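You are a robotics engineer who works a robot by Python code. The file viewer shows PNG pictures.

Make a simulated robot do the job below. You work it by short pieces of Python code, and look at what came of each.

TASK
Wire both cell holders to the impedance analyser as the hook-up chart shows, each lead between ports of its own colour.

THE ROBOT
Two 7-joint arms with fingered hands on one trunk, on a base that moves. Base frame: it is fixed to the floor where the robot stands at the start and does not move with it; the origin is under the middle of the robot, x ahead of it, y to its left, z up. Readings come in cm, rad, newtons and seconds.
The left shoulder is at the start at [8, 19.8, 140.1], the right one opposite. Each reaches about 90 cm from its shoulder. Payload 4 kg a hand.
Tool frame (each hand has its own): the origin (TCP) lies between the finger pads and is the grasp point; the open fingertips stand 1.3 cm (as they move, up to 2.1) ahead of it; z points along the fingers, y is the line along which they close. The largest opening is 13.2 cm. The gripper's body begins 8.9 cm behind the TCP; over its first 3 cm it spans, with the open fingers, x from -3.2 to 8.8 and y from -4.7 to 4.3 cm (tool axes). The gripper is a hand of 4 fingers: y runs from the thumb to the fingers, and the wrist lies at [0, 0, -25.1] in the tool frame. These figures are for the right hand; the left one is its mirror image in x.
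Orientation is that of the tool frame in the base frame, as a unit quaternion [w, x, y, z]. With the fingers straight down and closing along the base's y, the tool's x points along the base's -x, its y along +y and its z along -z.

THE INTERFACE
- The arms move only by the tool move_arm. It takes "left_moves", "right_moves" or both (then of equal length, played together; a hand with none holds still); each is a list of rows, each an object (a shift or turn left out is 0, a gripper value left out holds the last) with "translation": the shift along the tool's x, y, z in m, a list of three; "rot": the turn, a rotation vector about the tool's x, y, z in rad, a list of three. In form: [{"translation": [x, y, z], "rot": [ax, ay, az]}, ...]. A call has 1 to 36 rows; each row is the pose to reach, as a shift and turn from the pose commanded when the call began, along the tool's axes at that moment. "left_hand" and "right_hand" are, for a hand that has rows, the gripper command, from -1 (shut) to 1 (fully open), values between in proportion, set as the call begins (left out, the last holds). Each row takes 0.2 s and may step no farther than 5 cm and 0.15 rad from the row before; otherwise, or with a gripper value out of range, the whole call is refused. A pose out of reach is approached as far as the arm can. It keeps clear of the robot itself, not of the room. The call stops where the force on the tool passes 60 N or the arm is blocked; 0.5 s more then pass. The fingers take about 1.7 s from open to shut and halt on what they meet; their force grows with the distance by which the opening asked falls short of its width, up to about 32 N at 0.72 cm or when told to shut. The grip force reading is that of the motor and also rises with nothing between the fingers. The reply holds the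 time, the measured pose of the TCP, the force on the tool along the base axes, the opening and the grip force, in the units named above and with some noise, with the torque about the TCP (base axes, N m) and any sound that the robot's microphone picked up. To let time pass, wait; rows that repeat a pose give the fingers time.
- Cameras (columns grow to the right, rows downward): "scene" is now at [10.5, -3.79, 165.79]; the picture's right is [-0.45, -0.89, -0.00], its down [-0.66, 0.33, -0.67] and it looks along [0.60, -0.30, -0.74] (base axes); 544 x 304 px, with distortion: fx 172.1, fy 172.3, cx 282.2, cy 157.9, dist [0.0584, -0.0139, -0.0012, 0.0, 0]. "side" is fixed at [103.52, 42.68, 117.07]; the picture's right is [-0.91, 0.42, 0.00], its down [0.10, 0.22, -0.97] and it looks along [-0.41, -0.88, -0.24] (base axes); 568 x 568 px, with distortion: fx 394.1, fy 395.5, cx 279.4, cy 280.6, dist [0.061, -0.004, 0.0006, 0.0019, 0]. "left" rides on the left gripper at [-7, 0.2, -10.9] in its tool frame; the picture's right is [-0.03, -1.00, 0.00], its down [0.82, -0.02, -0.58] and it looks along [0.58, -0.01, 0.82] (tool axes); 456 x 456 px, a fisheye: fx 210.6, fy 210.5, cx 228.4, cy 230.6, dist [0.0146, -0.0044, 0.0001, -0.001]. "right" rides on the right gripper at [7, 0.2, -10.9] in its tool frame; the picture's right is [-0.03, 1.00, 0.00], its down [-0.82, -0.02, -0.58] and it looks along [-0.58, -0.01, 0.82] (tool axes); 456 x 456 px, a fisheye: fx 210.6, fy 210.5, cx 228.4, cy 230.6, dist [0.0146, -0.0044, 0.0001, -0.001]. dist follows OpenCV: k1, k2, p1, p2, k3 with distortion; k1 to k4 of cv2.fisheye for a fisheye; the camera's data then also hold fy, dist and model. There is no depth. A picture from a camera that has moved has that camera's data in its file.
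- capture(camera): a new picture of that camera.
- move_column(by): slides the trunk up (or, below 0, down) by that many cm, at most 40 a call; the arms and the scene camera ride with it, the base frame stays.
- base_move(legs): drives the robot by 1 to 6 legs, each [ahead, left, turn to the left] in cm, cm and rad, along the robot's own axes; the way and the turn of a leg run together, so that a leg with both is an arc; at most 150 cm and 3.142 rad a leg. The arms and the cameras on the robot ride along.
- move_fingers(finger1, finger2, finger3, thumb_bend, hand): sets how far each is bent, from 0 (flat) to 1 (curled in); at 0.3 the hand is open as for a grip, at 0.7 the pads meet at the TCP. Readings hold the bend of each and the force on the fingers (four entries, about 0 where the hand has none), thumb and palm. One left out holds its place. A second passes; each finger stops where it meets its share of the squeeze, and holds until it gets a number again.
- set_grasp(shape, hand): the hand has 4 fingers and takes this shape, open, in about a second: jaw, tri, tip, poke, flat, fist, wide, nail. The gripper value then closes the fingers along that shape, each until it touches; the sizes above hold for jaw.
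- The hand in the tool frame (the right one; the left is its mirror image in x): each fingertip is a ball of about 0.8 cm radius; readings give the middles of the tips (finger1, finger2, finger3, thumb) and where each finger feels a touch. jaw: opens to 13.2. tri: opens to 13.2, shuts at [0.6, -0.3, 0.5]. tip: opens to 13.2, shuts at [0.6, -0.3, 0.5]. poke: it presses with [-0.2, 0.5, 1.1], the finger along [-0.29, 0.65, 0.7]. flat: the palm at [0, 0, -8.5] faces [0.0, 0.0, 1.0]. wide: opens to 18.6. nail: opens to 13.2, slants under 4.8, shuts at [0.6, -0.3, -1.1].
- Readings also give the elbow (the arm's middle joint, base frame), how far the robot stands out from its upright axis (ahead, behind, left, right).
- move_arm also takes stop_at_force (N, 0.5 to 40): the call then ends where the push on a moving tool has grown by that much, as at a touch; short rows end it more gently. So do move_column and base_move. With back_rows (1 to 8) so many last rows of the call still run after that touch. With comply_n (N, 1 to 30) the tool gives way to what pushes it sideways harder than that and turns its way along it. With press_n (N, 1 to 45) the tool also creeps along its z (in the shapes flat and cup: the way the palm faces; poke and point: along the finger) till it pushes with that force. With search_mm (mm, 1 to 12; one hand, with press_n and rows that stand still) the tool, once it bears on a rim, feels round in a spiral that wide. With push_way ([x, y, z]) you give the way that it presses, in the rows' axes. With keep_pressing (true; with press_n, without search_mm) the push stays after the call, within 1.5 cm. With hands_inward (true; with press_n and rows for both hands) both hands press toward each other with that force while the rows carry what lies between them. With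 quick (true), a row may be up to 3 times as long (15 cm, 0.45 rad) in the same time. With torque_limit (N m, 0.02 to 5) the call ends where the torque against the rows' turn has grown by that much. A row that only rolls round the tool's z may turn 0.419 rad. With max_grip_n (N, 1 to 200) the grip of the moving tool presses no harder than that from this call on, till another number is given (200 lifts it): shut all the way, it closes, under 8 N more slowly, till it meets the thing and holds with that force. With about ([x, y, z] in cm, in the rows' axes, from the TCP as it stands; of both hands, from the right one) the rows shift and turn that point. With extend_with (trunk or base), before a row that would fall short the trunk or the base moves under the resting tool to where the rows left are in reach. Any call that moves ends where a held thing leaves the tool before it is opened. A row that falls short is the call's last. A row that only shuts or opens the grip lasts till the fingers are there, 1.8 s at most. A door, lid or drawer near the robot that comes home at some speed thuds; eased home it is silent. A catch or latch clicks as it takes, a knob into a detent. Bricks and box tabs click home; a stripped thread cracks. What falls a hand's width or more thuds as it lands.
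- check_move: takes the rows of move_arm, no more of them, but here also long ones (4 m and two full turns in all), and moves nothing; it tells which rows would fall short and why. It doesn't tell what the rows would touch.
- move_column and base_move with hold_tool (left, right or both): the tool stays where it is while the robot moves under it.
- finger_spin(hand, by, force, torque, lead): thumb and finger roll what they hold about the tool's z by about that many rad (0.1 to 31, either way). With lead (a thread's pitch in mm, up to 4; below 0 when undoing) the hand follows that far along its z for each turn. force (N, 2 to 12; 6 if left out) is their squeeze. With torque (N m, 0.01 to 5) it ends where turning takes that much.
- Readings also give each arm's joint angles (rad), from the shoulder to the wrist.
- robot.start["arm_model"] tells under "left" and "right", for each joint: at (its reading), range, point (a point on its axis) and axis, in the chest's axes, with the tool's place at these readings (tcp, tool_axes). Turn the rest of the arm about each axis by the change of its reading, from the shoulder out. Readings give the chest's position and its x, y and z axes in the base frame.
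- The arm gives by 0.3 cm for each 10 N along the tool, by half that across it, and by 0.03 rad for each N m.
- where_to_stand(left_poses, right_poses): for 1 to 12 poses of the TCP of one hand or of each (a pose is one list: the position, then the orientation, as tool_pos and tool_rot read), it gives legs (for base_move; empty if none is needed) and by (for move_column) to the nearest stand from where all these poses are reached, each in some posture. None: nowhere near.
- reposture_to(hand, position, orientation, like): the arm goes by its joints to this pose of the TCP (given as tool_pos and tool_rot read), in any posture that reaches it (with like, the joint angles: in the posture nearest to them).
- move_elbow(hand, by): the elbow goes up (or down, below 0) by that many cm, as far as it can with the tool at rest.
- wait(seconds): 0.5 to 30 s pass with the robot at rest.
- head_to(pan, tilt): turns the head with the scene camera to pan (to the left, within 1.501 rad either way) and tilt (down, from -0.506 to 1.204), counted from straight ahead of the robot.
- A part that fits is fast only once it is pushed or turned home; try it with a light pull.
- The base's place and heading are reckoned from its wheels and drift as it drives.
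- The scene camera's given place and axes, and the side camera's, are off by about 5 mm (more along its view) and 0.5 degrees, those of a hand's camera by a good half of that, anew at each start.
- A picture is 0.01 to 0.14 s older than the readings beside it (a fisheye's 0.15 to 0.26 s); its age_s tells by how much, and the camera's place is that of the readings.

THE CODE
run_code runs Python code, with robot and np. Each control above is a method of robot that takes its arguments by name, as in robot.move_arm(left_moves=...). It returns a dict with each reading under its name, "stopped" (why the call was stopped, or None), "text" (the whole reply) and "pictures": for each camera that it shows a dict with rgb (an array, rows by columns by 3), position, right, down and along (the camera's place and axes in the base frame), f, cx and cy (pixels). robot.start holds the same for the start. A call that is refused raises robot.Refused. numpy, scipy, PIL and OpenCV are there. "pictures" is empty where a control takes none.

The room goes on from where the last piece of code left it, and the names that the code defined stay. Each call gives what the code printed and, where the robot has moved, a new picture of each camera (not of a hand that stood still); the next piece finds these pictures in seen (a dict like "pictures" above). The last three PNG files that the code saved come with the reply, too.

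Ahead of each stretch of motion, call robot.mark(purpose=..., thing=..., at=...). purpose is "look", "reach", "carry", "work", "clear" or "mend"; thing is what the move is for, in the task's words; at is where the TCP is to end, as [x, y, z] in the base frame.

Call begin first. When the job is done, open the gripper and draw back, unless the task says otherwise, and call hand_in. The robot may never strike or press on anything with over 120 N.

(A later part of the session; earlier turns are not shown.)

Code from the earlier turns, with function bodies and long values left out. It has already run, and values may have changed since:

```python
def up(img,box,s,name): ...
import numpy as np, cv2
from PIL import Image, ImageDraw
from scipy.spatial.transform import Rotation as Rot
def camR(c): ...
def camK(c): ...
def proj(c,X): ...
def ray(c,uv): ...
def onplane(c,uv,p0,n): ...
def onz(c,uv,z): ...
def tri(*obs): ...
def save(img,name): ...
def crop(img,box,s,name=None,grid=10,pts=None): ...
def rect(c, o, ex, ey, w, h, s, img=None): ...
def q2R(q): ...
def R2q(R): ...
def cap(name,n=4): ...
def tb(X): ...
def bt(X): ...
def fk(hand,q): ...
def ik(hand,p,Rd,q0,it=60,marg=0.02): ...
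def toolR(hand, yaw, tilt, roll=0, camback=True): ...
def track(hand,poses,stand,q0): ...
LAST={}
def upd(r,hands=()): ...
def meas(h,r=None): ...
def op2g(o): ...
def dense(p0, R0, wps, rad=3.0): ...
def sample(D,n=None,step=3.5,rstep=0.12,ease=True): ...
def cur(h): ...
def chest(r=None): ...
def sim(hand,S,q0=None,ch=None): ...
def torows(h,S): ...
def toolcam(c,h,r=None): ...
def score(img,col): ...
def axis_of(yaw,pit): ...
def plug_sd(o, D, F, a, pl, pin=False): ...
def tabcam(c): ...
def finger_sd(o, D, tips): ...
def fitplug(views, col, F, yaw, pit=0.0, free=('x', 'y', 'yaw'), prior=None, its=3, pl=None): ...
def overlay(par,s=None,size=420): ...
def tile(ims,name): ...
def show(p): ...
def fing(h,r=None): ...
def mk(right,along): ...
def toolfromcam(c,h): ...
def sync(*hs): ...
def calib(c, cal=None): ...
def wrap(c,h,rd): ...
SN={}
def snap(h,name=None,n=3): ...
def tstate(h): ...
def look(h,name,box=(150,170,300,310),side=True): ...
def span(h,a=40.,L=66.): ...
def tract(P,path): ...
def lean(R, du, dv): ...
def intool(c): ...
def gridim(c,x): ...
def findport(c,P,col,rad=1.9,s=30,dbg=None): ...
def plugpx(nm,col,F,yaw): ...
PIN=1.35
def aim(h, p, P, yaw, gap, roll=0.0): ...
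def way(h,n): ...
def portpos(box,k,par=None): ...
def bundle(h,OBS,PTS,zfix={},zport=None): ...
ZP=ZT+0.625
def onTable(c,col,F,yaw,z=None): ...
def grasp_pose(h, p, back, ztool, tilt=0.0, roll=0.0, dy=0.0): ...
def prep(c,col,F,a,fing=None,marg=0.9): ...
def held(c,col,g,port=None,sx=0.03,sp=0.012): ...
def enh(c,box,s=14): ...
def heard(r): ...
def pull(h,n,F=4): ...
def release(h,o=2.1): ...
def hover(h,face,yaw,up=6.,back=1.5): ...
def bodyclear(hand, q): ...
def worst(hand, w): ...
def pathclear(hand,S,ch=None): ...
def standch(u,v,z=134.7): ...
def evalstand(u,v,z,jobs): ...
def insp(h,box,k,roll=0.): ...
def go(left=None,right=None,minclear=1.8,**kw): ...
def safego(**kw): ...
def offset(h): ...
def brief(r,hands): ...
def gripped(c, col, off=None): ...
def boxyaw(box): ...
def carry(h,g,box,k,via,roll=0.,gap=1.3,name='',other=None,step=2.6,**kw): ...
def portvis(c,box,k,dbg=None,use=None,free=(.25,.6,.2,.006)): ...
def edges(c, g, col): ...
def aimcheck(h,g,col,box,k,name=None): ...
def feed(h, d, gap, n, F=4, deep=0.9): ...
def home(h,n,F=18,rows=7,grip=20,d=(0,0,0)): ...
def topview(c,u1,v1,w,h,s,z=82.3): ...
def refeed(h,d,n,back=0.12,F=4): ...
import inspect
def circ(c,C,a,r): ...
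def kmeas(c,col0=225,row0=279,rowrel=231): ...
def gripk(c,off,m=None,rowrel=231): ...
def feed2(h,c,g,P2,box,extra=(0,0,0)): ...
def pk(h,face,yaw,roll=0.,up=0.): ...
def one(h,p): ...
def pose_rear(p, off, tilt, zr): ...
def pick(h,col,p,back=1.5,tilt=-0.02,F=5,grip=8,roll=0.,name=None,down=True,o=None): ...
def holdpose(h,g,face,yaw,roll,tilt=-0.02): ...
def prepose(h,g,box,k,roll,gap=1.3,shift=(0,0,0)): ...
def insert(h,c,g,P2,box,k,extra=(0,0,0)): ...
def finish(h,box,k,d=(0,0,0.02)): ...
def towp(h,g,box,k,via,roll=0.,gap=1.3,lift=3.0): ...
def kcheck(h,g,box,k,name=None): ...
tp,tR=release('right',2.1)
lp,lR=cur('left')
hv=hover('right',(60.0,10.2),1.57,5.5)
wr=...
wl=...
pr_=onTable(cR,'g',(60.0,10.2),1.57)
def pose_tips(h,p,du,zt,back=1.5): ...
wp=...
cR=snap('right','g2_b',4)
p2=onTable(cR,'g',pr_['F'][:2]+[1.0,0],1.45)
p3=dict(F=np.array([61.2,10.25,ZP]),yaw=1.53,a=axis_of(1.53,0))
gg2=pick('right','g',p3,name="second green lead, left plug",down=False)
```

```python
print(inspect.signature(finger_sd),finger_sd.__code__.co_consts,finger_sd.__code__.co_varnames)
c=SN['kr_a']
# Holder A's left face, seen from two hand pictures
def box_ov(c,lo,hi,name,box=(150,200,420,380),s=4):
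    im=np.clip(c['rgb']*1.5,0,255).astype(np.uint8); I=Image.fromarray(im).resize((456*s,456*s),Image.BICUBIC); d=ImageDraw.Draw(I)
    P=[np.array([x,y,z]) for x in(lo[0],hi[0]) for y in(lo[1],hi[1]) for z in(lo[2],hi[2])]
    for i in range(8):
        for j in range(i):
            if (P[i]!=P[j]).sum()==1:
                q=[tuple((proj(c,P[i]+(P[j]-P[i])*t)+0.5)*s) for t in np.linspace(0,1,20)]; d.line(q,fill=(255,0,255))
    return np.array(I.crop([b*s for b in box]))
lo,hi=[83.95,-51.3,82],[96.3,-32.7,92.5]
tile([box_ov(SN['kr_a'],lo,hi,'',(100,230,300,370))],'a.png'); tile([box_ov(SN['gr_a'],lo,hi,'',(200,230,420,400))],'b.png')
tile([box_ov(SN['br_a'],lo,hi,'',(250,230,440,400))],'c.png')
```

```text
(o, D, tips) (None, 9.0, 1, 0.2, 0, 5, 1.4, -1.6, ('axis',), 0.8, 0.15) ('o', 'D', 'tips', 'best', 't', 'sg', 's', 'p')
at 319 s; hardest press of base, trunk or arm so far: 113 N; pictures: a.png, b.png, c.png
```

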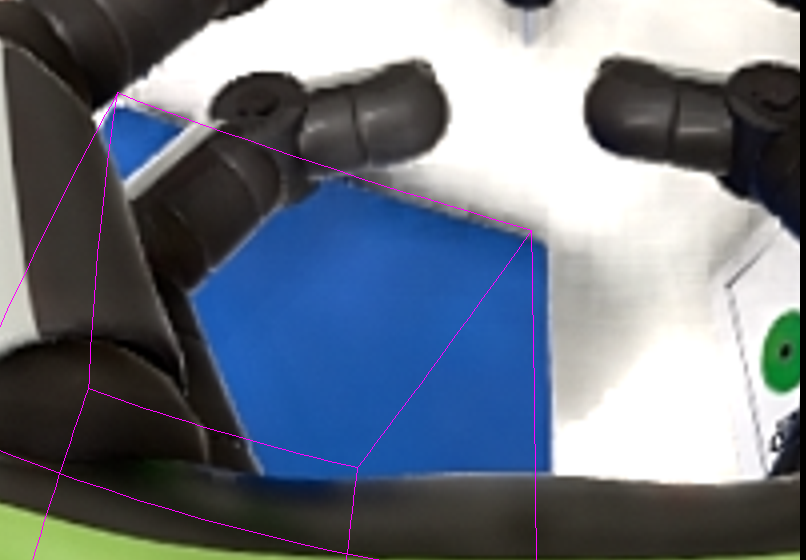

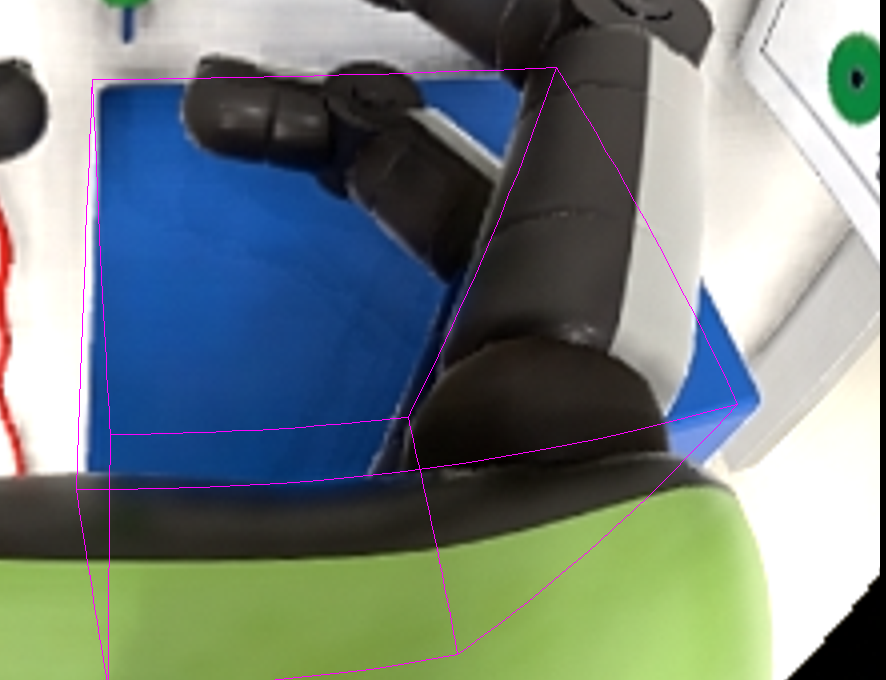

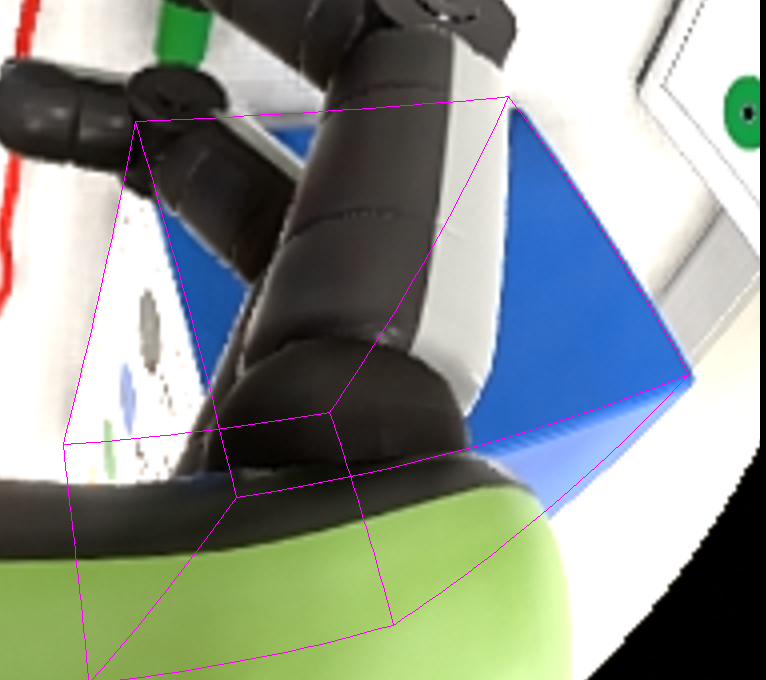

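```python
cd=snap('side','sd_f',8); tp,tR=gg2['c']['tool']
O=tp+tR@[-2.6,10,-14]
im=rect(cd,O,-tR[:,1],tR[:,2],20,16,45); I=Image.fromarray(np.clip(im*1.5,0,255).astype(np.uint8)); d=ImageDraw.Draw(I)
for y in range(-10,11,2):
    for z in range(-14,3,2):
        x_,y_=(10-y)*45,(z+14)*45; d.line([x_-3,y_,x_+3,y_],fill=(255,0,255)); d.line([x_,y_-3,x_,y_+3],fill=(255,0,255))
    d.text(((10-y)*45+2,2),str(y),fill=(255,0,255))
for z in range(-14,3,2): d.text((2,(z+14)*45),str(z),fill=(255,0,255))
tile([np.array(I)],'a.png'); print(tR)
```

```text
[[-0.034 -0.999 -0.007]
 [-0.999  0.034 -0.016]
 [ 0.016  0.006 -1.   ]]
at 319 s; hardest press of base, trunk or arm so far: 113 N; pictures: a.png
```

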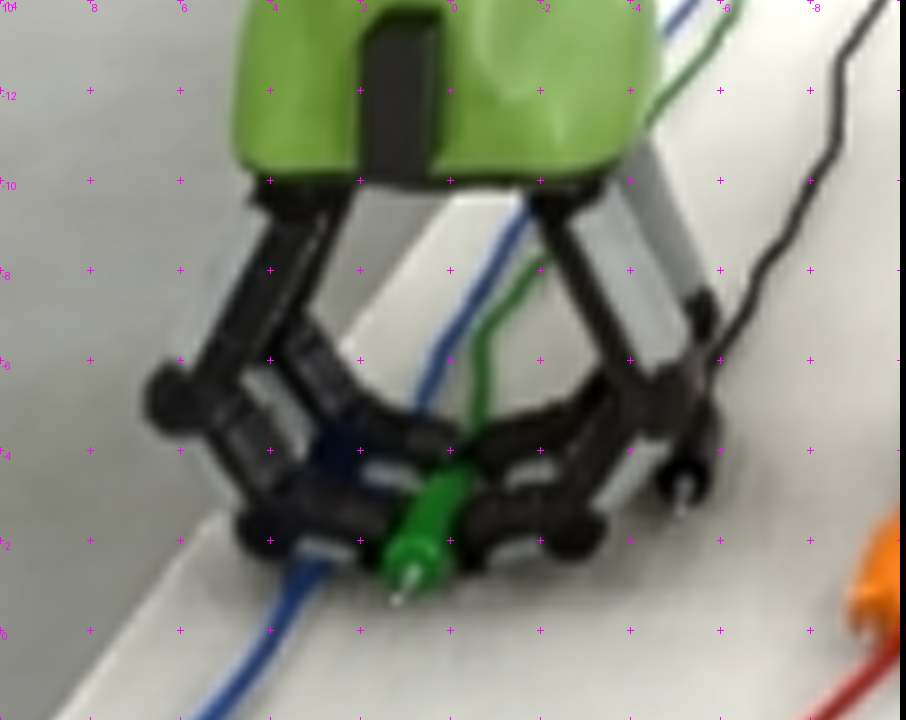

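```python
gg2=gripped(gg2['c'],'g',0.19)
def aim2(h,g,P,yaw,gap,roll,back=0.):
    p,R=aim(h,g,P,yaw,gap,roll); tip=p+R@(g['Ft']+PIN*g['at'])
    if back:
        n=axis_of(yaw,0); w=np.cross(n,-R[:,2]); w/=np.linalg.norm(w)   # turns n toward the wrist: the wrist leans back
        R=Rot.from_rotvec(w*back).as_matrix()@R; p=tip-R@(g['Ft']+PIN*g['at'])
    return p,R
def feed2(h,c,g,P2,box,extra=(0,0,0)):
    n=axis_of(boxyaw(box),0); tp,tR=c['tool']; e=tp+tR@(g['Ft']+PIN*g['at'])-P2
    upv=-tR[:,2]; upv=upv-n*(upv@n)
    d=-(e-n*(e@n))+0.15*upv+np.array(extra,float); gap=-(e@n)-0.15
    print('d',d,'gap',gap)
    robot.mark(purpose="work",thing="plug into its port",at=[float(x) for x in bt(tp+d+n*(gap+1.3))])
    return feed(h,d,gap,n)
def fingerballs(p,R,h,op=0.):
    sg=1 if h=='left' else -1; out=[]
    for x,ins in((1.8,0),(-1.8,0.4)):
        for s in(-1,1):
            J=np.array([[1.25,0.15,.8],[3.45,0.4,.75],[5.35,3.2,.85],[3.1,7.6,1.0]]); J[:3,0]+=np.array([1,1,.8])*(op if op else -ins)
            for a,b in zip(J[:-1],J[1:]):
                for t in np.linspace(0,1,6):
                    q=a+(b-a)*t; out.append(np.r_[p+R@[sg*x,s*q[0],-0.97-q[1]],q[2]+0.05])
    return np.array(out)
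def boxd(B,lo,hi):
    d=np.maximum(np.maximum(np.array(lo)-B[:,:3],B[:,:3]-np.array(hi)),0); return (np.linalg.norm(d,axis=1)-B[:,3]).min()
AL,AH=[83.95,-51.3,82],[96.7,-32.85,92.5]
P=portpos('2','g')
for roll in(0.6,0.7,0.78,0.85):
    print(roll,[round(boxd(fingerballs(*aim2('right',gg2,P,0.003,gp,roll,0.05),'right',op),AL,AH),2) for gp,op in((3.3,0),(1.3,0),(0,0),(-1.3,0),(-1.3,0.35))])
for k in 'kb':
  for roll in(0.25,0.35,0.45):
    print(k,roll,[round(boxd(fingerballs(*aim2('right',gg2,portpos('2',k),0.003,gp,roll,0.0),'right',op),AL,AH),2) for gp,op in((3.3,0),(1.3,0),(0,0),(-1.3,0),(-1.3,0.6))])
sync('right'); tp,tR=cur('right'); T=aim2('right',gg2,P,0.003,1.3,0.78,0.05)
wr=[(tp+[0,0,3.5],tR),(np.array([68,3,94.5]),toolR('right',0.9,0,0.25)),(np.array([80,-9,96.5]),toolR('right',0.2,0,0.65)),(np.array([90,-23,91.]),T[1]),(T[0]+[-1.6,1.2,0.8],T[1]),(T[0]+[0,0.25,0.2],T[1])]
c_=go(right=wr,check=True,step=2.8,rad=2.5); print(T[0])
```

```text
gripped face [-3.318 -0.007 -0.988] axis [-1.    -0.014 -0.016] rms 0.136
0.6 [np.float64(-0.47), np.float64(-0.32), np.float64(-0.32), np.float64(-0.23), np.float64(-0.55)]
0.7 [np.float64(-0.15), np.float64(0.03), np.float64(0.04), np.float64(0.13), np.float64(-0.31)]
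0.78 [np.float64(0.05), np.float64(0.21), np.float64(0.21), np.float64(0.29), np.float64(-0.17)]
0.85 [np.float64(0.24), np.float64(0.37), np.float64(0.38), np.float64(0.45), np.float64(-0.0)]
k 0.25 [np.float64(1.21), np.float64(1.48), np.float64(1.49), np.float64(1.54), np.float64(0.79)]
k 0.35 [np.float64(1.68), np.float64(1.95), np.float64(1.95), np.float64(1.99), np.float64(1.26)]
k 0.45 [np.float64(2.18), np.float64(2.45), np.float64(2.45), np.float64(2.49), np.float64(1.78)]
b 0.25 [np.float64(4.61), np.float64(4.81), np.float64(4.88), np.float64(4.9), np.float64(4.13)]
b 0.35 [np.float64(5.07), np.float64(5.26), np.float64(5.34), np.float64(5.36), np.float64(4.62)]
b 0.45 [np.float64(5.57), np.float64(5.75), np.float64(5.84), np.float64(5.86), np.float64(5.14)]
right column clearance 1.6 at [ 83.628 -14.08   94.504] reach 57.3
25 every row is in reach
right fingertips at the last pose, as now bent (base frame): [[77.3, -61.7, 86.6], [80.8, -62.5, 86.4], [80.2, -64.1, 88.1], [76.8, -62.6, 87.6]]
[ 96.294 -30.572  85.931]
at 319 s; hardest press of base, trunk or arm so far: 113 N; pictures: scene, side
```

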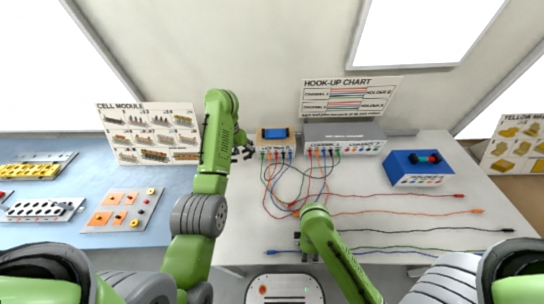

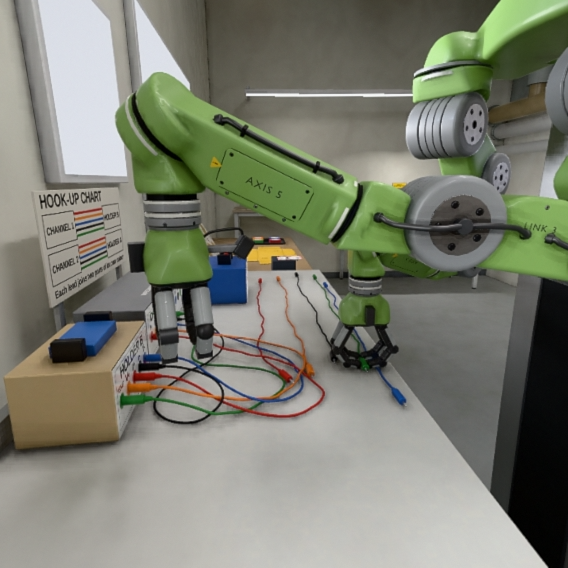

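```python
T=aim2('right',gg2,P,0.003,1.4,0.85,0.05)
wr=[(tp+[0,0,3.5],tR),(np.array([69,4,94.]),toolR('right',0.8,0,0.25)),(np.array([84,-6,96.]),toolR('right',0.1,0,0.65)),(np.array([91.5,-21.5,91.5]),T[1]),(T[0]+[-1.4,1.6,0.9],T[1]),(T[0]+[0,0.45,0.25],T[1])]
robot.mark(purpose="carry",thing="second green lead to channel 2's green port",at=[float(x) for x in bt(T[0])])
r=safego(right=wr,step=2.8,rad=2.5,hold=3,minclear=2.5); print(offset('right'),tb(LAST['right_elbow']))
cR,PR_,hr=aimcheck('right',gg2,'g','2','g','g2_c')
```

```text
right column clearance 4.1 at [83.353 -5.708 95.841] reach 57.5
26 every row is in reach
right fingertips at the last pose, as now bent (base frame): [[77.2, -61.5, 86.6], [80.8, -62.3, 86.4], [80.2, -63.8, 88.2], [76.8, -62.3, 87.7]]
right t 324.8 pos [ 96.1  -30.38  86.43] F [ 0.2 -0.5 -0.4] open 0.29 grip 7.6 ff [0.1, 5.4, 5.6, 0.0, 0.1] clr 16.4 touch [None, [-1.75, 0.56, -1.19], [-1.79, -0.65, -1.06], None]
0.13 [ 64.786  -7.044 105.21 ]
ports seen [('k', 1.0, 1.097), ('g', 0.91, 1.072)] shift [ 0.193 -0.232 -0.003  0.001] chi2 1.3
held face [-3.341 -0.012 -1.013] axis [-1.    -0.003  0.004] rms 0.12 tip [100.782 -29.689  87.126]
port [102.448 -29.936  86.729] tip-port (as gripped) [-1.689  0.241  0.407] (refit) [-1.666  0.247  0.397] px: gripped [228.988 285.855] refit [229.147 286.029] hole [231.187 294.363]
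at 325 s; hardest press of base, trunk or arm so far: 113 N; pictures: scene, right, side, a.png
```

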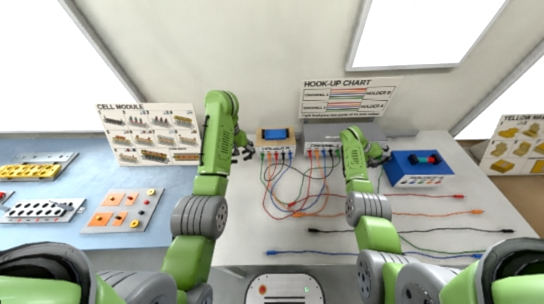

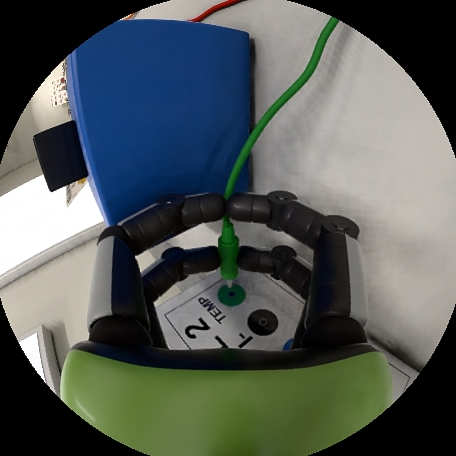

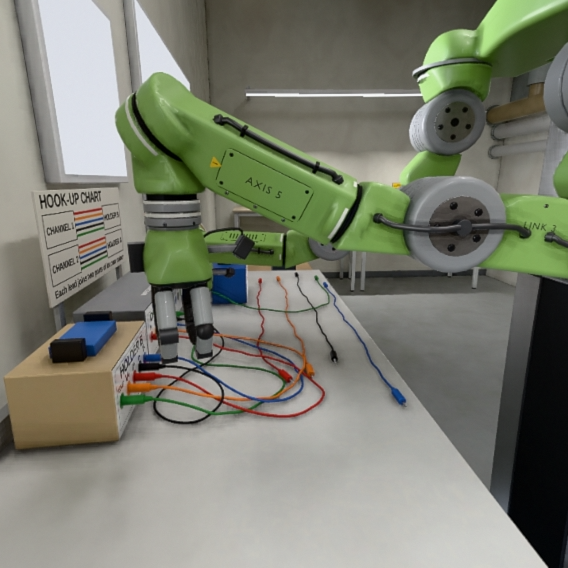

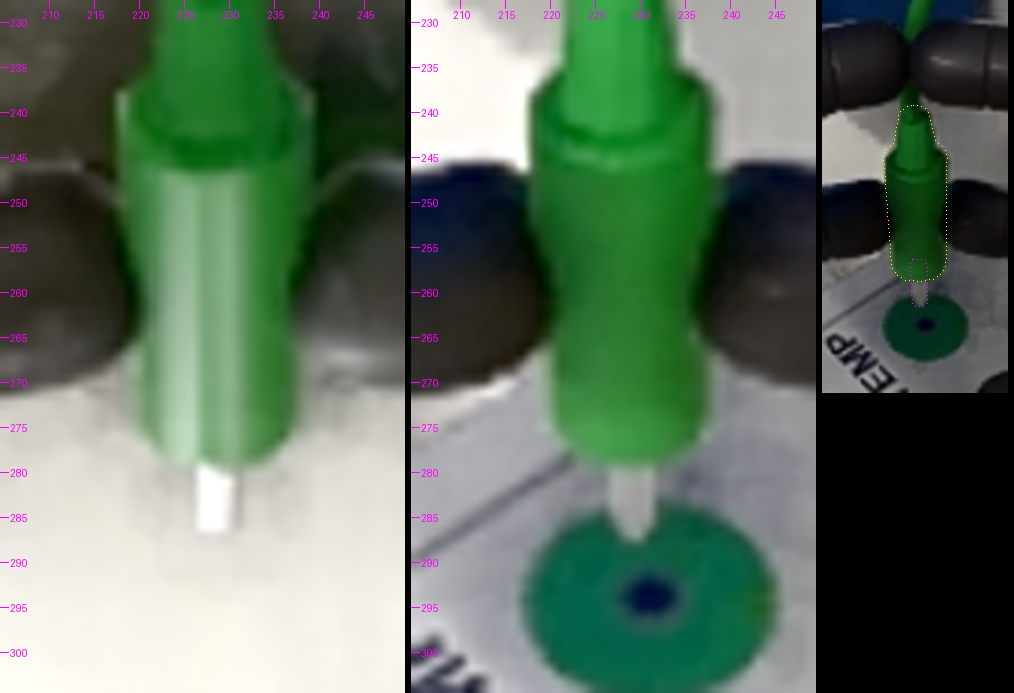

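```python
ok=insert('right',cR,gg2,PR_,'2','g',(0,0.02,0.02))
```

```text
d [ 0.    -0.113 -0.289] gap 1.538589215778222
right t 327.5 pos [ 98.19 -30.48  86.12] F [ 4.2 -0.7  0.1] open 0.27 grip 7.9 ff [0.1, 4.7, 5.6, 0.1, 0.0] clr 18.3 touch [None, [-1.8, 0.64, -1.22], [-1.87, -0.77, -0.98], None]
STOPPED stopped in row 6 (right hand): the force on the tool changed by as much as was asked; the 
went [ 1.919  0.091 -0.325] past the expected touch 0.38
past 0.38 F [3.7, -2.2, 0.1]
NOT IN
at 327 s; hardest press of base, trunk or arm so far: 113 N; pictures: scene, right, side, b.png
```

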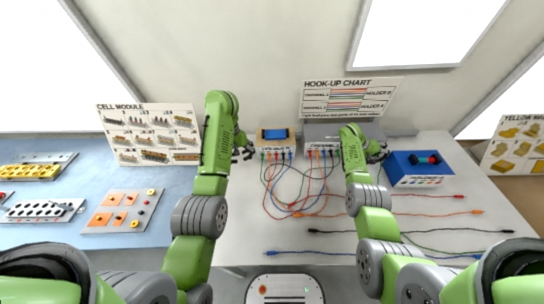

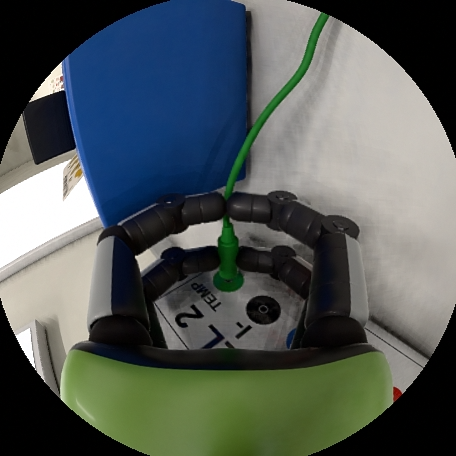

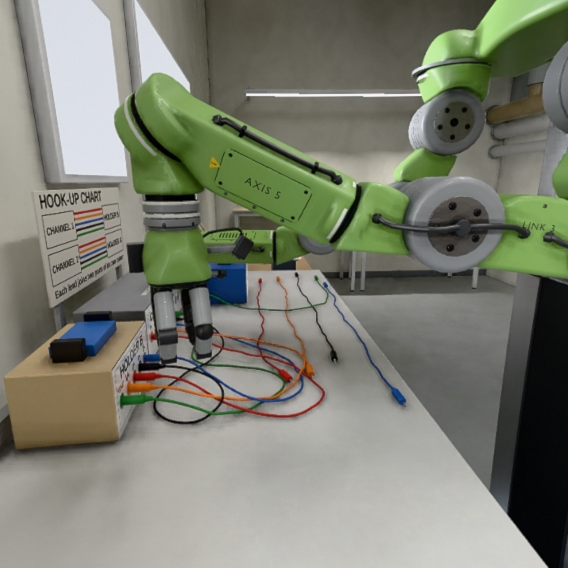

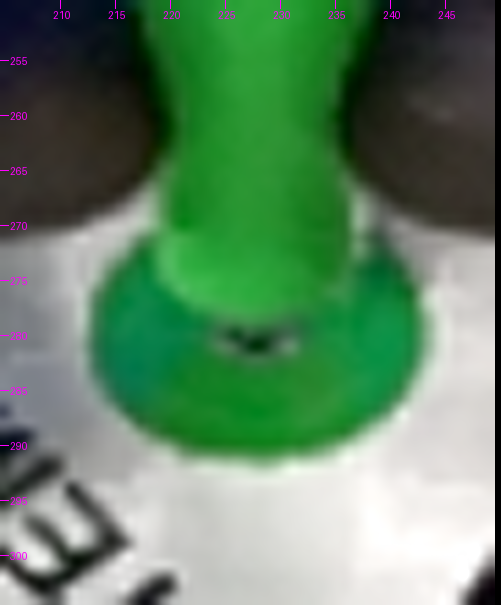

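```python
exec("""def insert(h,c,g,P2,box,k,extra=(0,0,0)):
    n=axis_of(boxyaw(box),0); tp,tR=c['tool']; e=tp+tR@(g['Ft']+PIN*g['at'])-P2
    gap=-(e@n)-0.15
    c2=feed2(h,c,g,P2,box,extra); past=(c2['tool'][0]-tp)@n-gap
    t2,R2=c2['tool']; px=proj(c2,t2+R2@(g['Ft']+PIN*g['at'])); hole=proj(c2,P2)
    print('past',round(past,2),'tip px',px,'hole px',hole)
    if past<0.33: print('NOT IN'); return False
    return finish(h,box,k)""")
ok=finish('right','2','g',d=(0,0,0))
```

```text
right t 329.2 pos [ 99.13 -30.68  86.13] F [-17.2   0.3   1.3] open 0.14 grip 20.0 ff [0.1, 16.5, 16.7, 0.1, 0.1] clr 19.8 touch [None, [-1.77, 0.54, -1.19], [-1.82, -0.73, -1.12], None]
  > heard: snap
pressed in 0.95 [ 0.946 -0.038  0.126] ['heard: snap']
right t 330.7 pos [ 98.83 -30.47  86.11] F [ 7.8 -0.9 -0.6] open 0.09 grip 19.5 ff [0.0, 16.4, 15.1, 0.0, 0.1] clr 18.9 touch [None, [-1.89, 0.5, -1.09], [-1.85, -0.72, -1.13], None]
pull moved -0.2 []
OK
at 331 s; hardest press of base, trunk or arm so far: 113 N; pictures: scene, right, side, c.png
```

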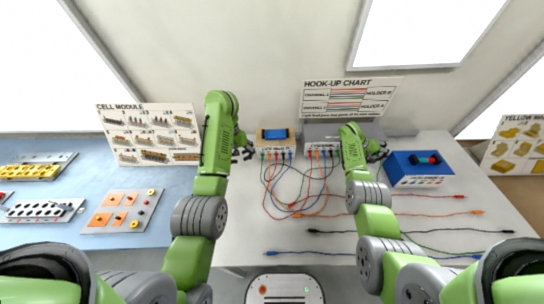

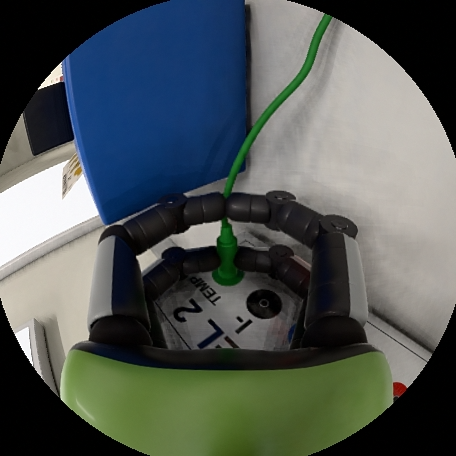

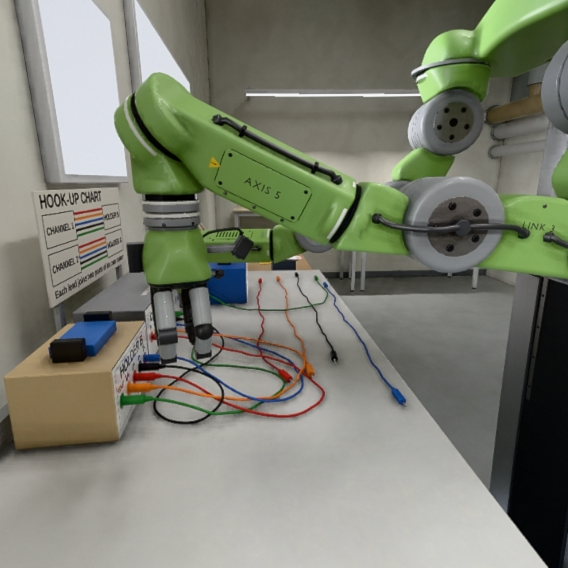

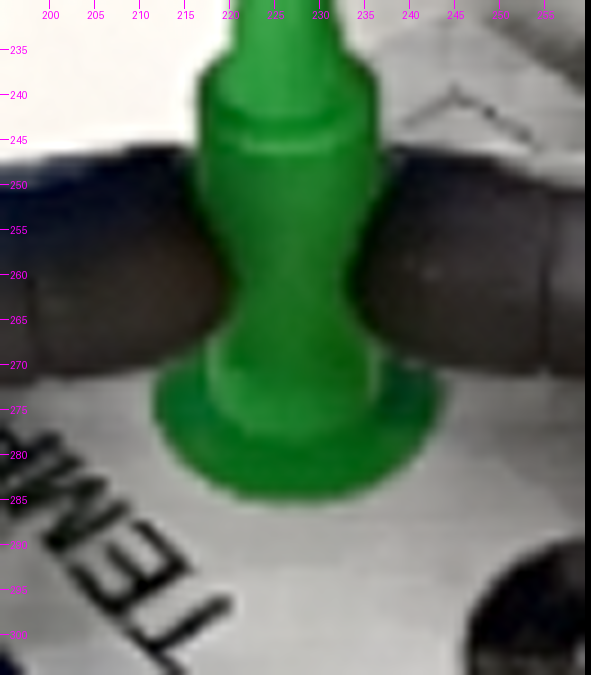

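```python
robot.mark(purpose="clear",thing="green plug in channel 2",at=[float(x) for x in bt(cur('right')[0]+[0,2.5,2.5])])
tp,tR=release('right',1.55)
hv=hover('right',(66.1,6.3),1.53,5.5)
wr=[(tp-tR[:,2]*3.2+[-0.2,0,0],tR),(np.array([93,-19,93.5]),toolR('right',0.0,0,0.7)),(np.array([85,-4,95.]),toolR('right',0.2,0,0.55)),(np.array([74,5,92.5]),toolR('right',1.1,0,0.2)),hv]
robot.mark(purpose="reach",thing="second black lead, left plug",at=[float(x) for x in bt(hv[0])])
r=safego(right=wr,step=3.0,rad=2.0,hold=3,minclear=2.5)
cR=snap('right','k2_a',4); pr_=onTable(cR,'k',(66.1,6.3),1.53)
tile(overlay(pr_),'a.png'); tile([topview(cR,75,14,20,18,42,82.4)],'b.png')
```

```text
right column clearance 3.9 at [65.965  2.984 87.211] reach 59.6
24 every row is in reach
right fingertips at the last pose, as now bent (base frame): [[60.2, -22.2, 88.4], [61.6, -18.9, 88.3], [64.6, -20.1, 88.3], [63.0, -23.5, 88.4]]
right t 339.8 pos [65.78  2.95 87.21] F [ 0.4 -0.3 -0.5] open 1.58 grip 0.0 ff [0.0, 0.1, 0.0, 0.0, 0.0] clr 3.8 touch None
plug face [66.161  6.101 82.625] yaw 1.471 rms 0.148
at 340 s; hardest press of base, trunk or arm so far: 113 N; pictures: scene, right, side, a.png, b.png
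```

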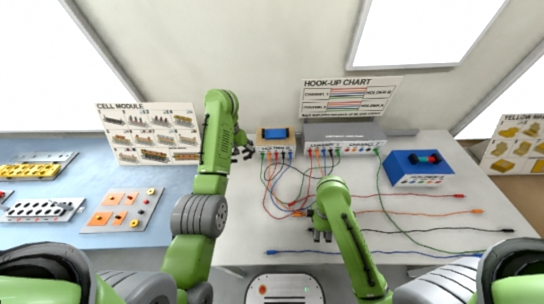

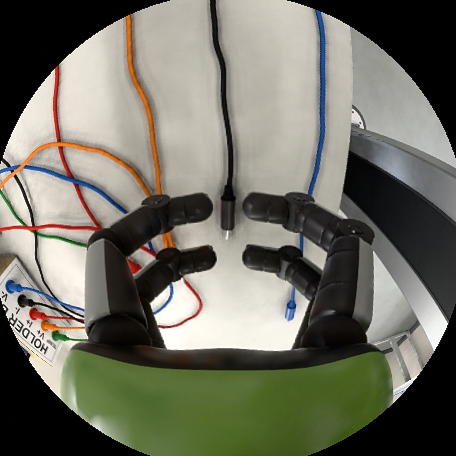

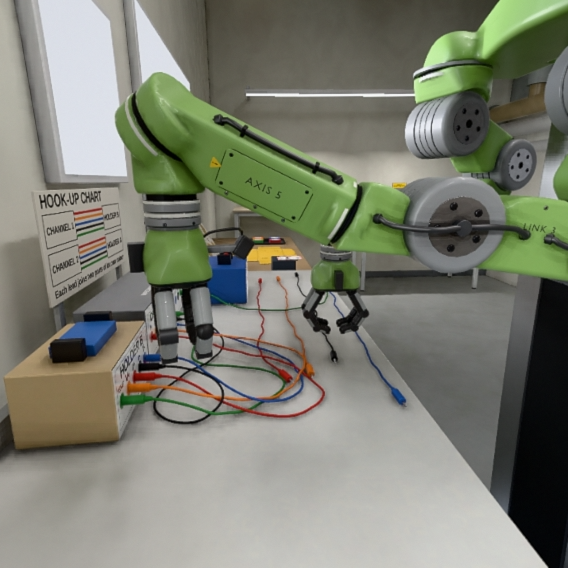

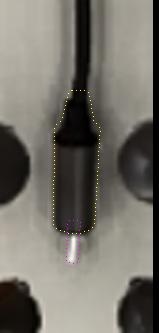

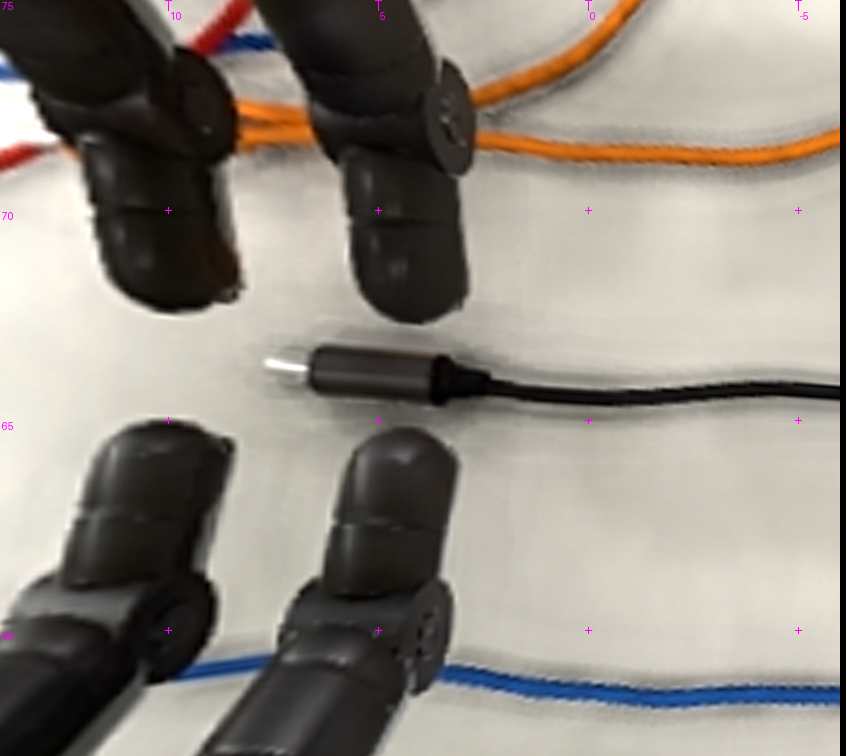

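```python
gk2=pick('right','k',pr_,name="second black lead, left plug",o=2.1)
```

```text
right t 342.3 pos [65.91  2.86 81.61] F [-0.5 -1.1  5.8] open 2.12 grip 0.1 ff [0.8, 2.3, 2.4, 0.0, 0.7] clr 3.7 touch [[1.65, 1.69, -0.31], [-2.05, 1.75, -0.42], [-2.0, -1.53, -0.4], [1.77, -1.76, -0.3]]
right t 344.1 pos [65.91  2.91 81.6 ] F [ 0.1 -0.4  3.1] open 0.4 grip 8.0 ff [1.2, 5.8, 6.6, 0.0, 1.5] clr 3.8 touch [[1.9, 0.56, -0.32], [-1.95, 0.68, -1.0], [-1.78, -0.72, -0.95], [1.79, -0.73, -0.38]]
offset 0.45 tips [[1.71, 0.58, -1.06], [-1.78, 1.23, -1.19], [-1.81, -1.23, -1.21], [1.83, -0.78, -1.14]] tool [65.834  2.992 81.714]
(np.float64(278.317157794677), np.float64(271.317157794677), np.float64(230.23045379984563), np.float64(17.91992349623817), np.float64(227.63442211055278), np.float64(8.16884422110553))
gripped face [-3.337  0.091 -0.852] axis [-1.     0.025 -0.014]
at 344 s; hardest press of base, trunk or arm so far: 113 N; pictures: scene, right, side, a.png
```

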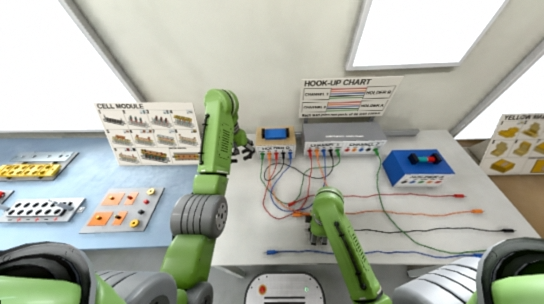

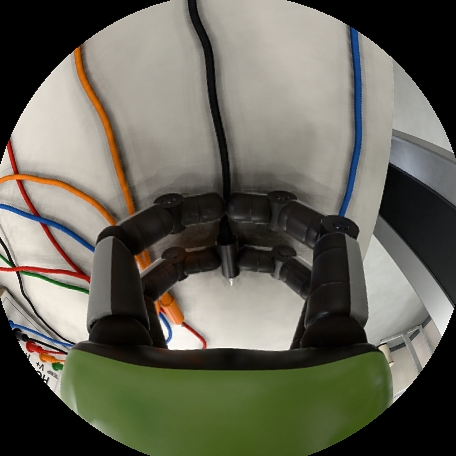

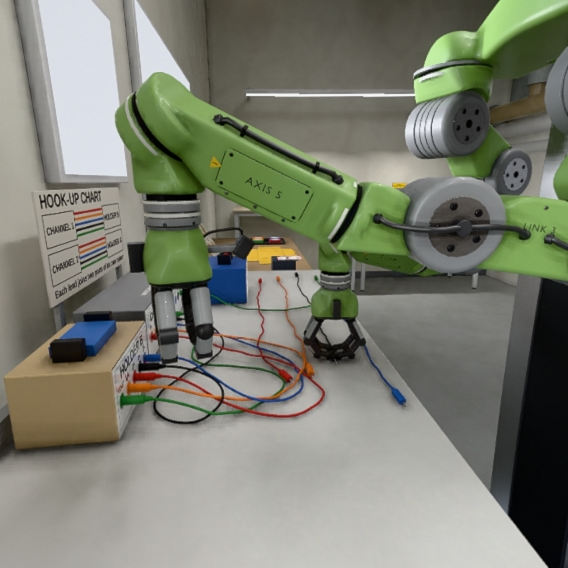

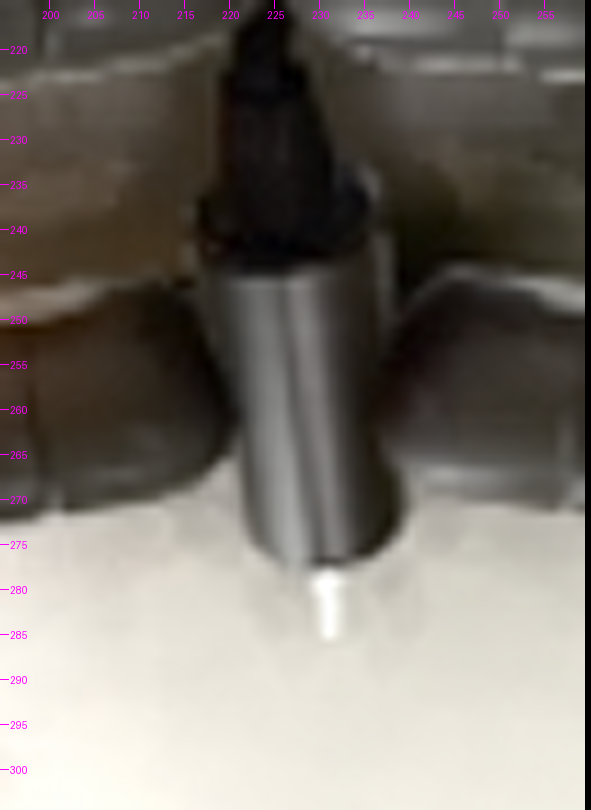

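```python
r=robot.wait(seconds=0.5); upd(r); print(LAST['right_finger forces'],LAST['right_touch'],LAST['right_fingertips'],offset('right'))
c=snap('right','gk3',6); m=kmeas(c,230,278); print(m)
L=c['rgb'].astype(float).mean(2); print(np.round(L[229:233,214:238].mean(0),1))
tile([enh(c,(205,215,250,295),11)],'a.png')
```

```text
[0.5, 6.1, 6.5, 0.1, 1.5, 0.0] [[1.76, 0.57, -0.28], [-1.9, 0.56, -1.04], [-1.79, -0.6, -1.08], [1.62, -0.68, -0.27]] [[1.71, 0.58, -1.06], [-1.78, 1.23, -1.19], [-1.81, -1.23, -1.21], [1.83, -0.78, -1.14]] 0.28
(np.float64(277.7434107114312), np.float64(270.7434107114312), np.float64(230.2805387010906), np.float64(18.132305851361025), np.float64(233.11060112193852), np.float64(12.265834996257297))
[17.8 17.3 16.1 15.2 15.2  6.1  3.2  5.4  5.6  6.6  5.8  6.2  7.5  4.6  3.2  2.5  2.8  6.3 13.2 15.4 15.2 14.5 14.  13.9]
at 347 s; hardest press of base, trunk or arm so far: 113 N; pictures: scene, side, a.png
```

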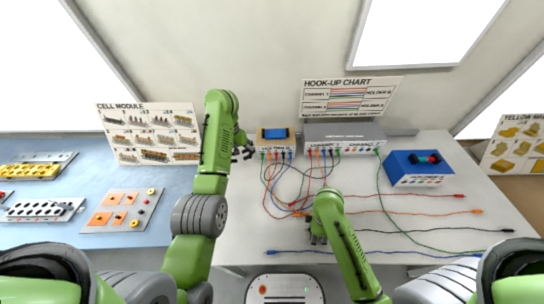

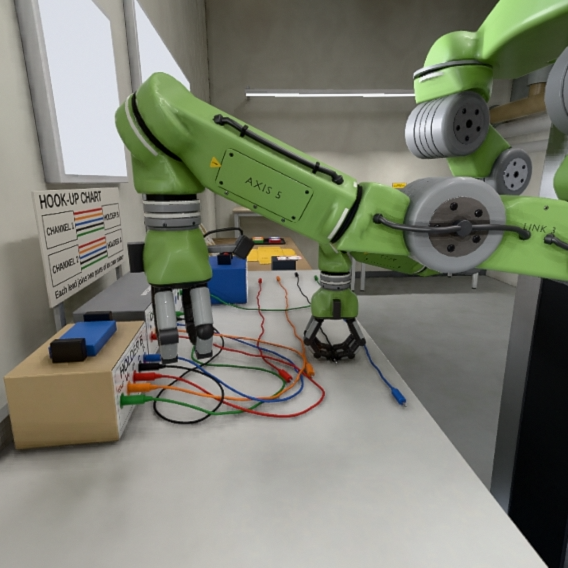

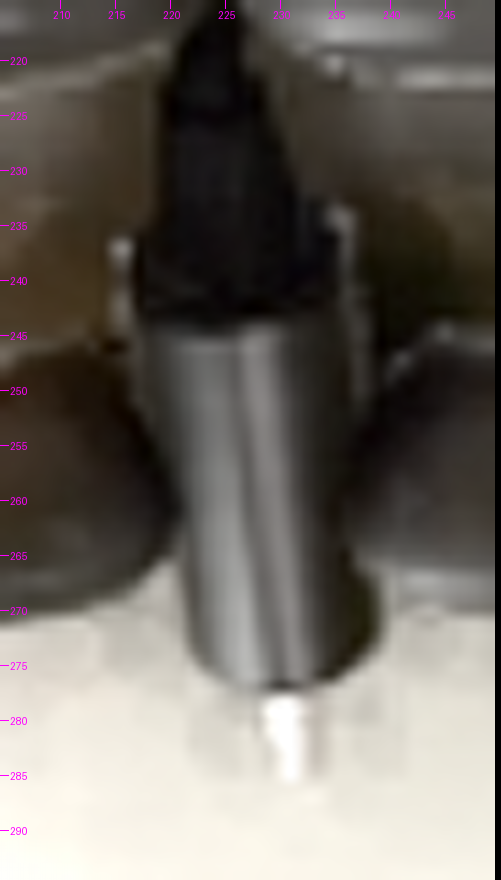

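```python
gk2=gripk(c,0.3,(277.3,270.7,230.25,18,225.1,12.5))
def toCh2(g,k,roll,first=3.5,via=None,shift=(0.05,-0.1,0.0)):
    sync('right'); tp,tR=cur('right'); T=aim2('right',g,portpos('2',k)+np.array(shift),0.003,1.35,roll)
    return [(tp+[0,0,first],tR)]+via+[(np.array([91.5,T[0][1]+6,91.]),toolR('right',0,0,roll+0.1)),(T[0]+[-1.8,0.4,1.0],T[1]),(T[0]+[0,0.05,0.25],T[1])]
wr=toCh2(gk2,'k',0.28,via=[(np.array([71,4,93.5]),toolR('right',0.8,0,0.25)),(np.array([85,-5,96.]),toolR('right',0.1,0,0.55))])
robot.mark(purpose="carry",thing="second black lead to channel 2's black port",at=[float(x) for x in bt(wr[-1][0])])
r=safego(right=wr,step=2.8,rad=2.5,hold=3,minclear=2.5); print(offset('right'))
cR,PR_=kcheck('right',gk2,'2','k')
```

```text
gripped face [-3.147  0.093 -0.93 ] axis [-0.997  0.071 -0.012]
right column clearance 3.8 at [65.841  2.996 81.725] reach 57.7
25 every row is in reach
right fingertips at the last pose, as now bent (base frame): [[78.8, -58.2, 86.9], [82.3, -59.2, 86.9], [81.3, -61.3, 87.6], [78.1, -59.4, 87.3]]
right t 352.8 pos [ 96.12 -26.91  86.13] F [ 1.  -0.4  0. ] open 0.31 grip 7.7 ff [0.1, 5.3, 5.7, 0.0, 0.1] clr 19.2 touch [None, [-1.91, 0.59, -1.13], [-1.79, -0.62, -1.11], None]
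0.16
ports seen [('b', 1.0, 1.105), ('k', 1.0, 1.097)] shift [ 0.127 -0.019  0.019  0.   ] chi2 0.4
port [102.341 -26.332  86.751] tip-port [-1.716 -0.353  0.295] px tip [231.937 283.579] hole [239.193 295.634] nominal [102.213 -26.313  86.732]
at 353 s; hardest press of base, trunk or arm so far: 113 N; pictures: scene, right, side, a.png
```

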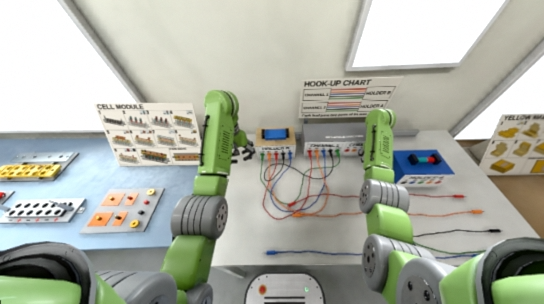

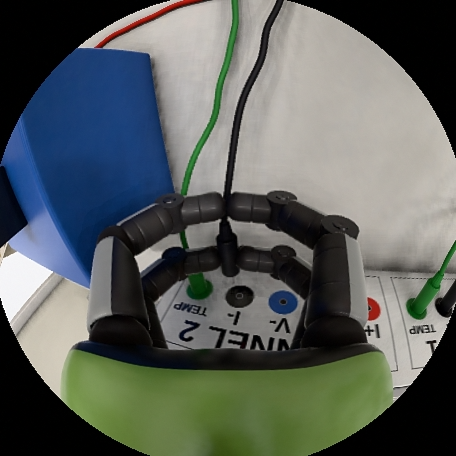

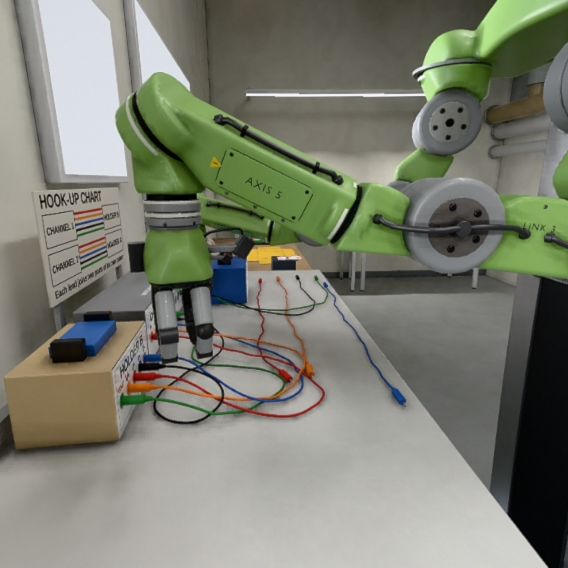

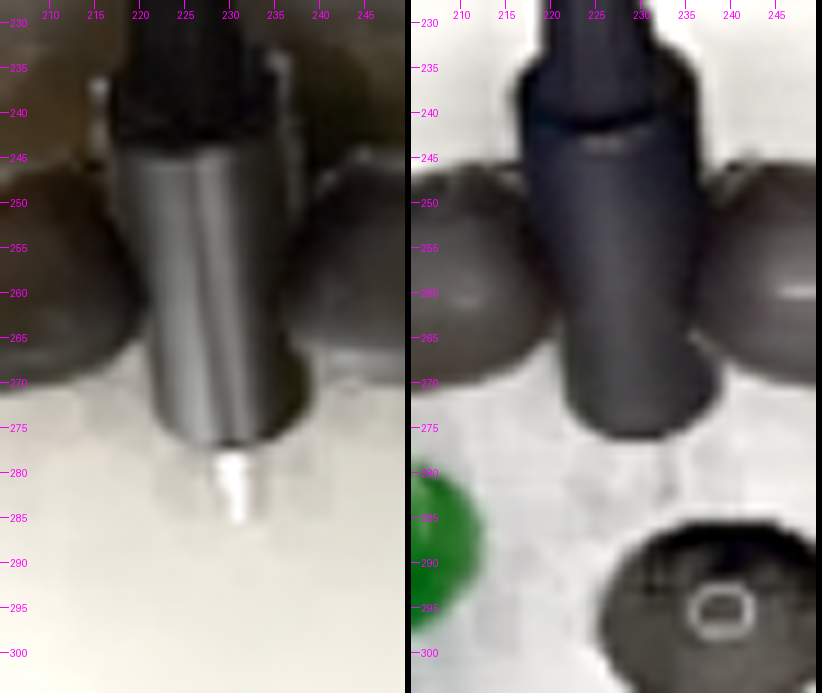

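```python
ok=insert('right',cR,gk2,PR_,'2','k',(0,0.04,0.02))
```

```text
d [-0.001  0.43  -0.131] gap 1.5666879581427655
right t 355.6 pos [ 98.24 -26.35  86.  ] F [ 2.6 -0.1  1.5] open 0.26 grip 8.1 ff [0.0, 4.9, 8.1, 0.0, 0.0] clr 20.8 touch [None, [-1.86, 0.63, -1.14], [-1.82, -0.68, -0.99], None]
STOPPED stopped in row 6 (right hand): the force on the tool changed by as much as was asked; the 
went [ 2.225  0.499 -0.196] past the expected touch 0.66
past 0.66 tip px [231.937 283.579] hole px [229.777 277.417]
right t 357.6 pos [ 99.14 -26.29  85.87] F [-18.3  -1.    4.2] open 0.1 grip 19.9 ff [0.0, 17.8, 19.3, 0.0, 0.0] clr 22.0 touch [None, [-1.96, 0.5, -1.0], [-1.82, -0.74, -1.12], None]
  > heard: snap
pressed in 0.74 [ 0.742 -0.069 -0.029] ['heard: snap']
right t 359.0 pos [ 98.91 -26.25  86.04] F [ 7.  -4.5 -1.5] open 0.1 grip 20.2 ff [0.0, 14.9, 18.8, 0.1, 0.1] clr 21.3 touch [None, [-2.02, 0.52, -1.05], [-1.79, -0.66, -1.13], None]
pull moved -0.25 []
OK
at 359 s; hardest press of base, trunk or arm so far: 113 N; pictures: scene, right, side, b.png, c.png
```

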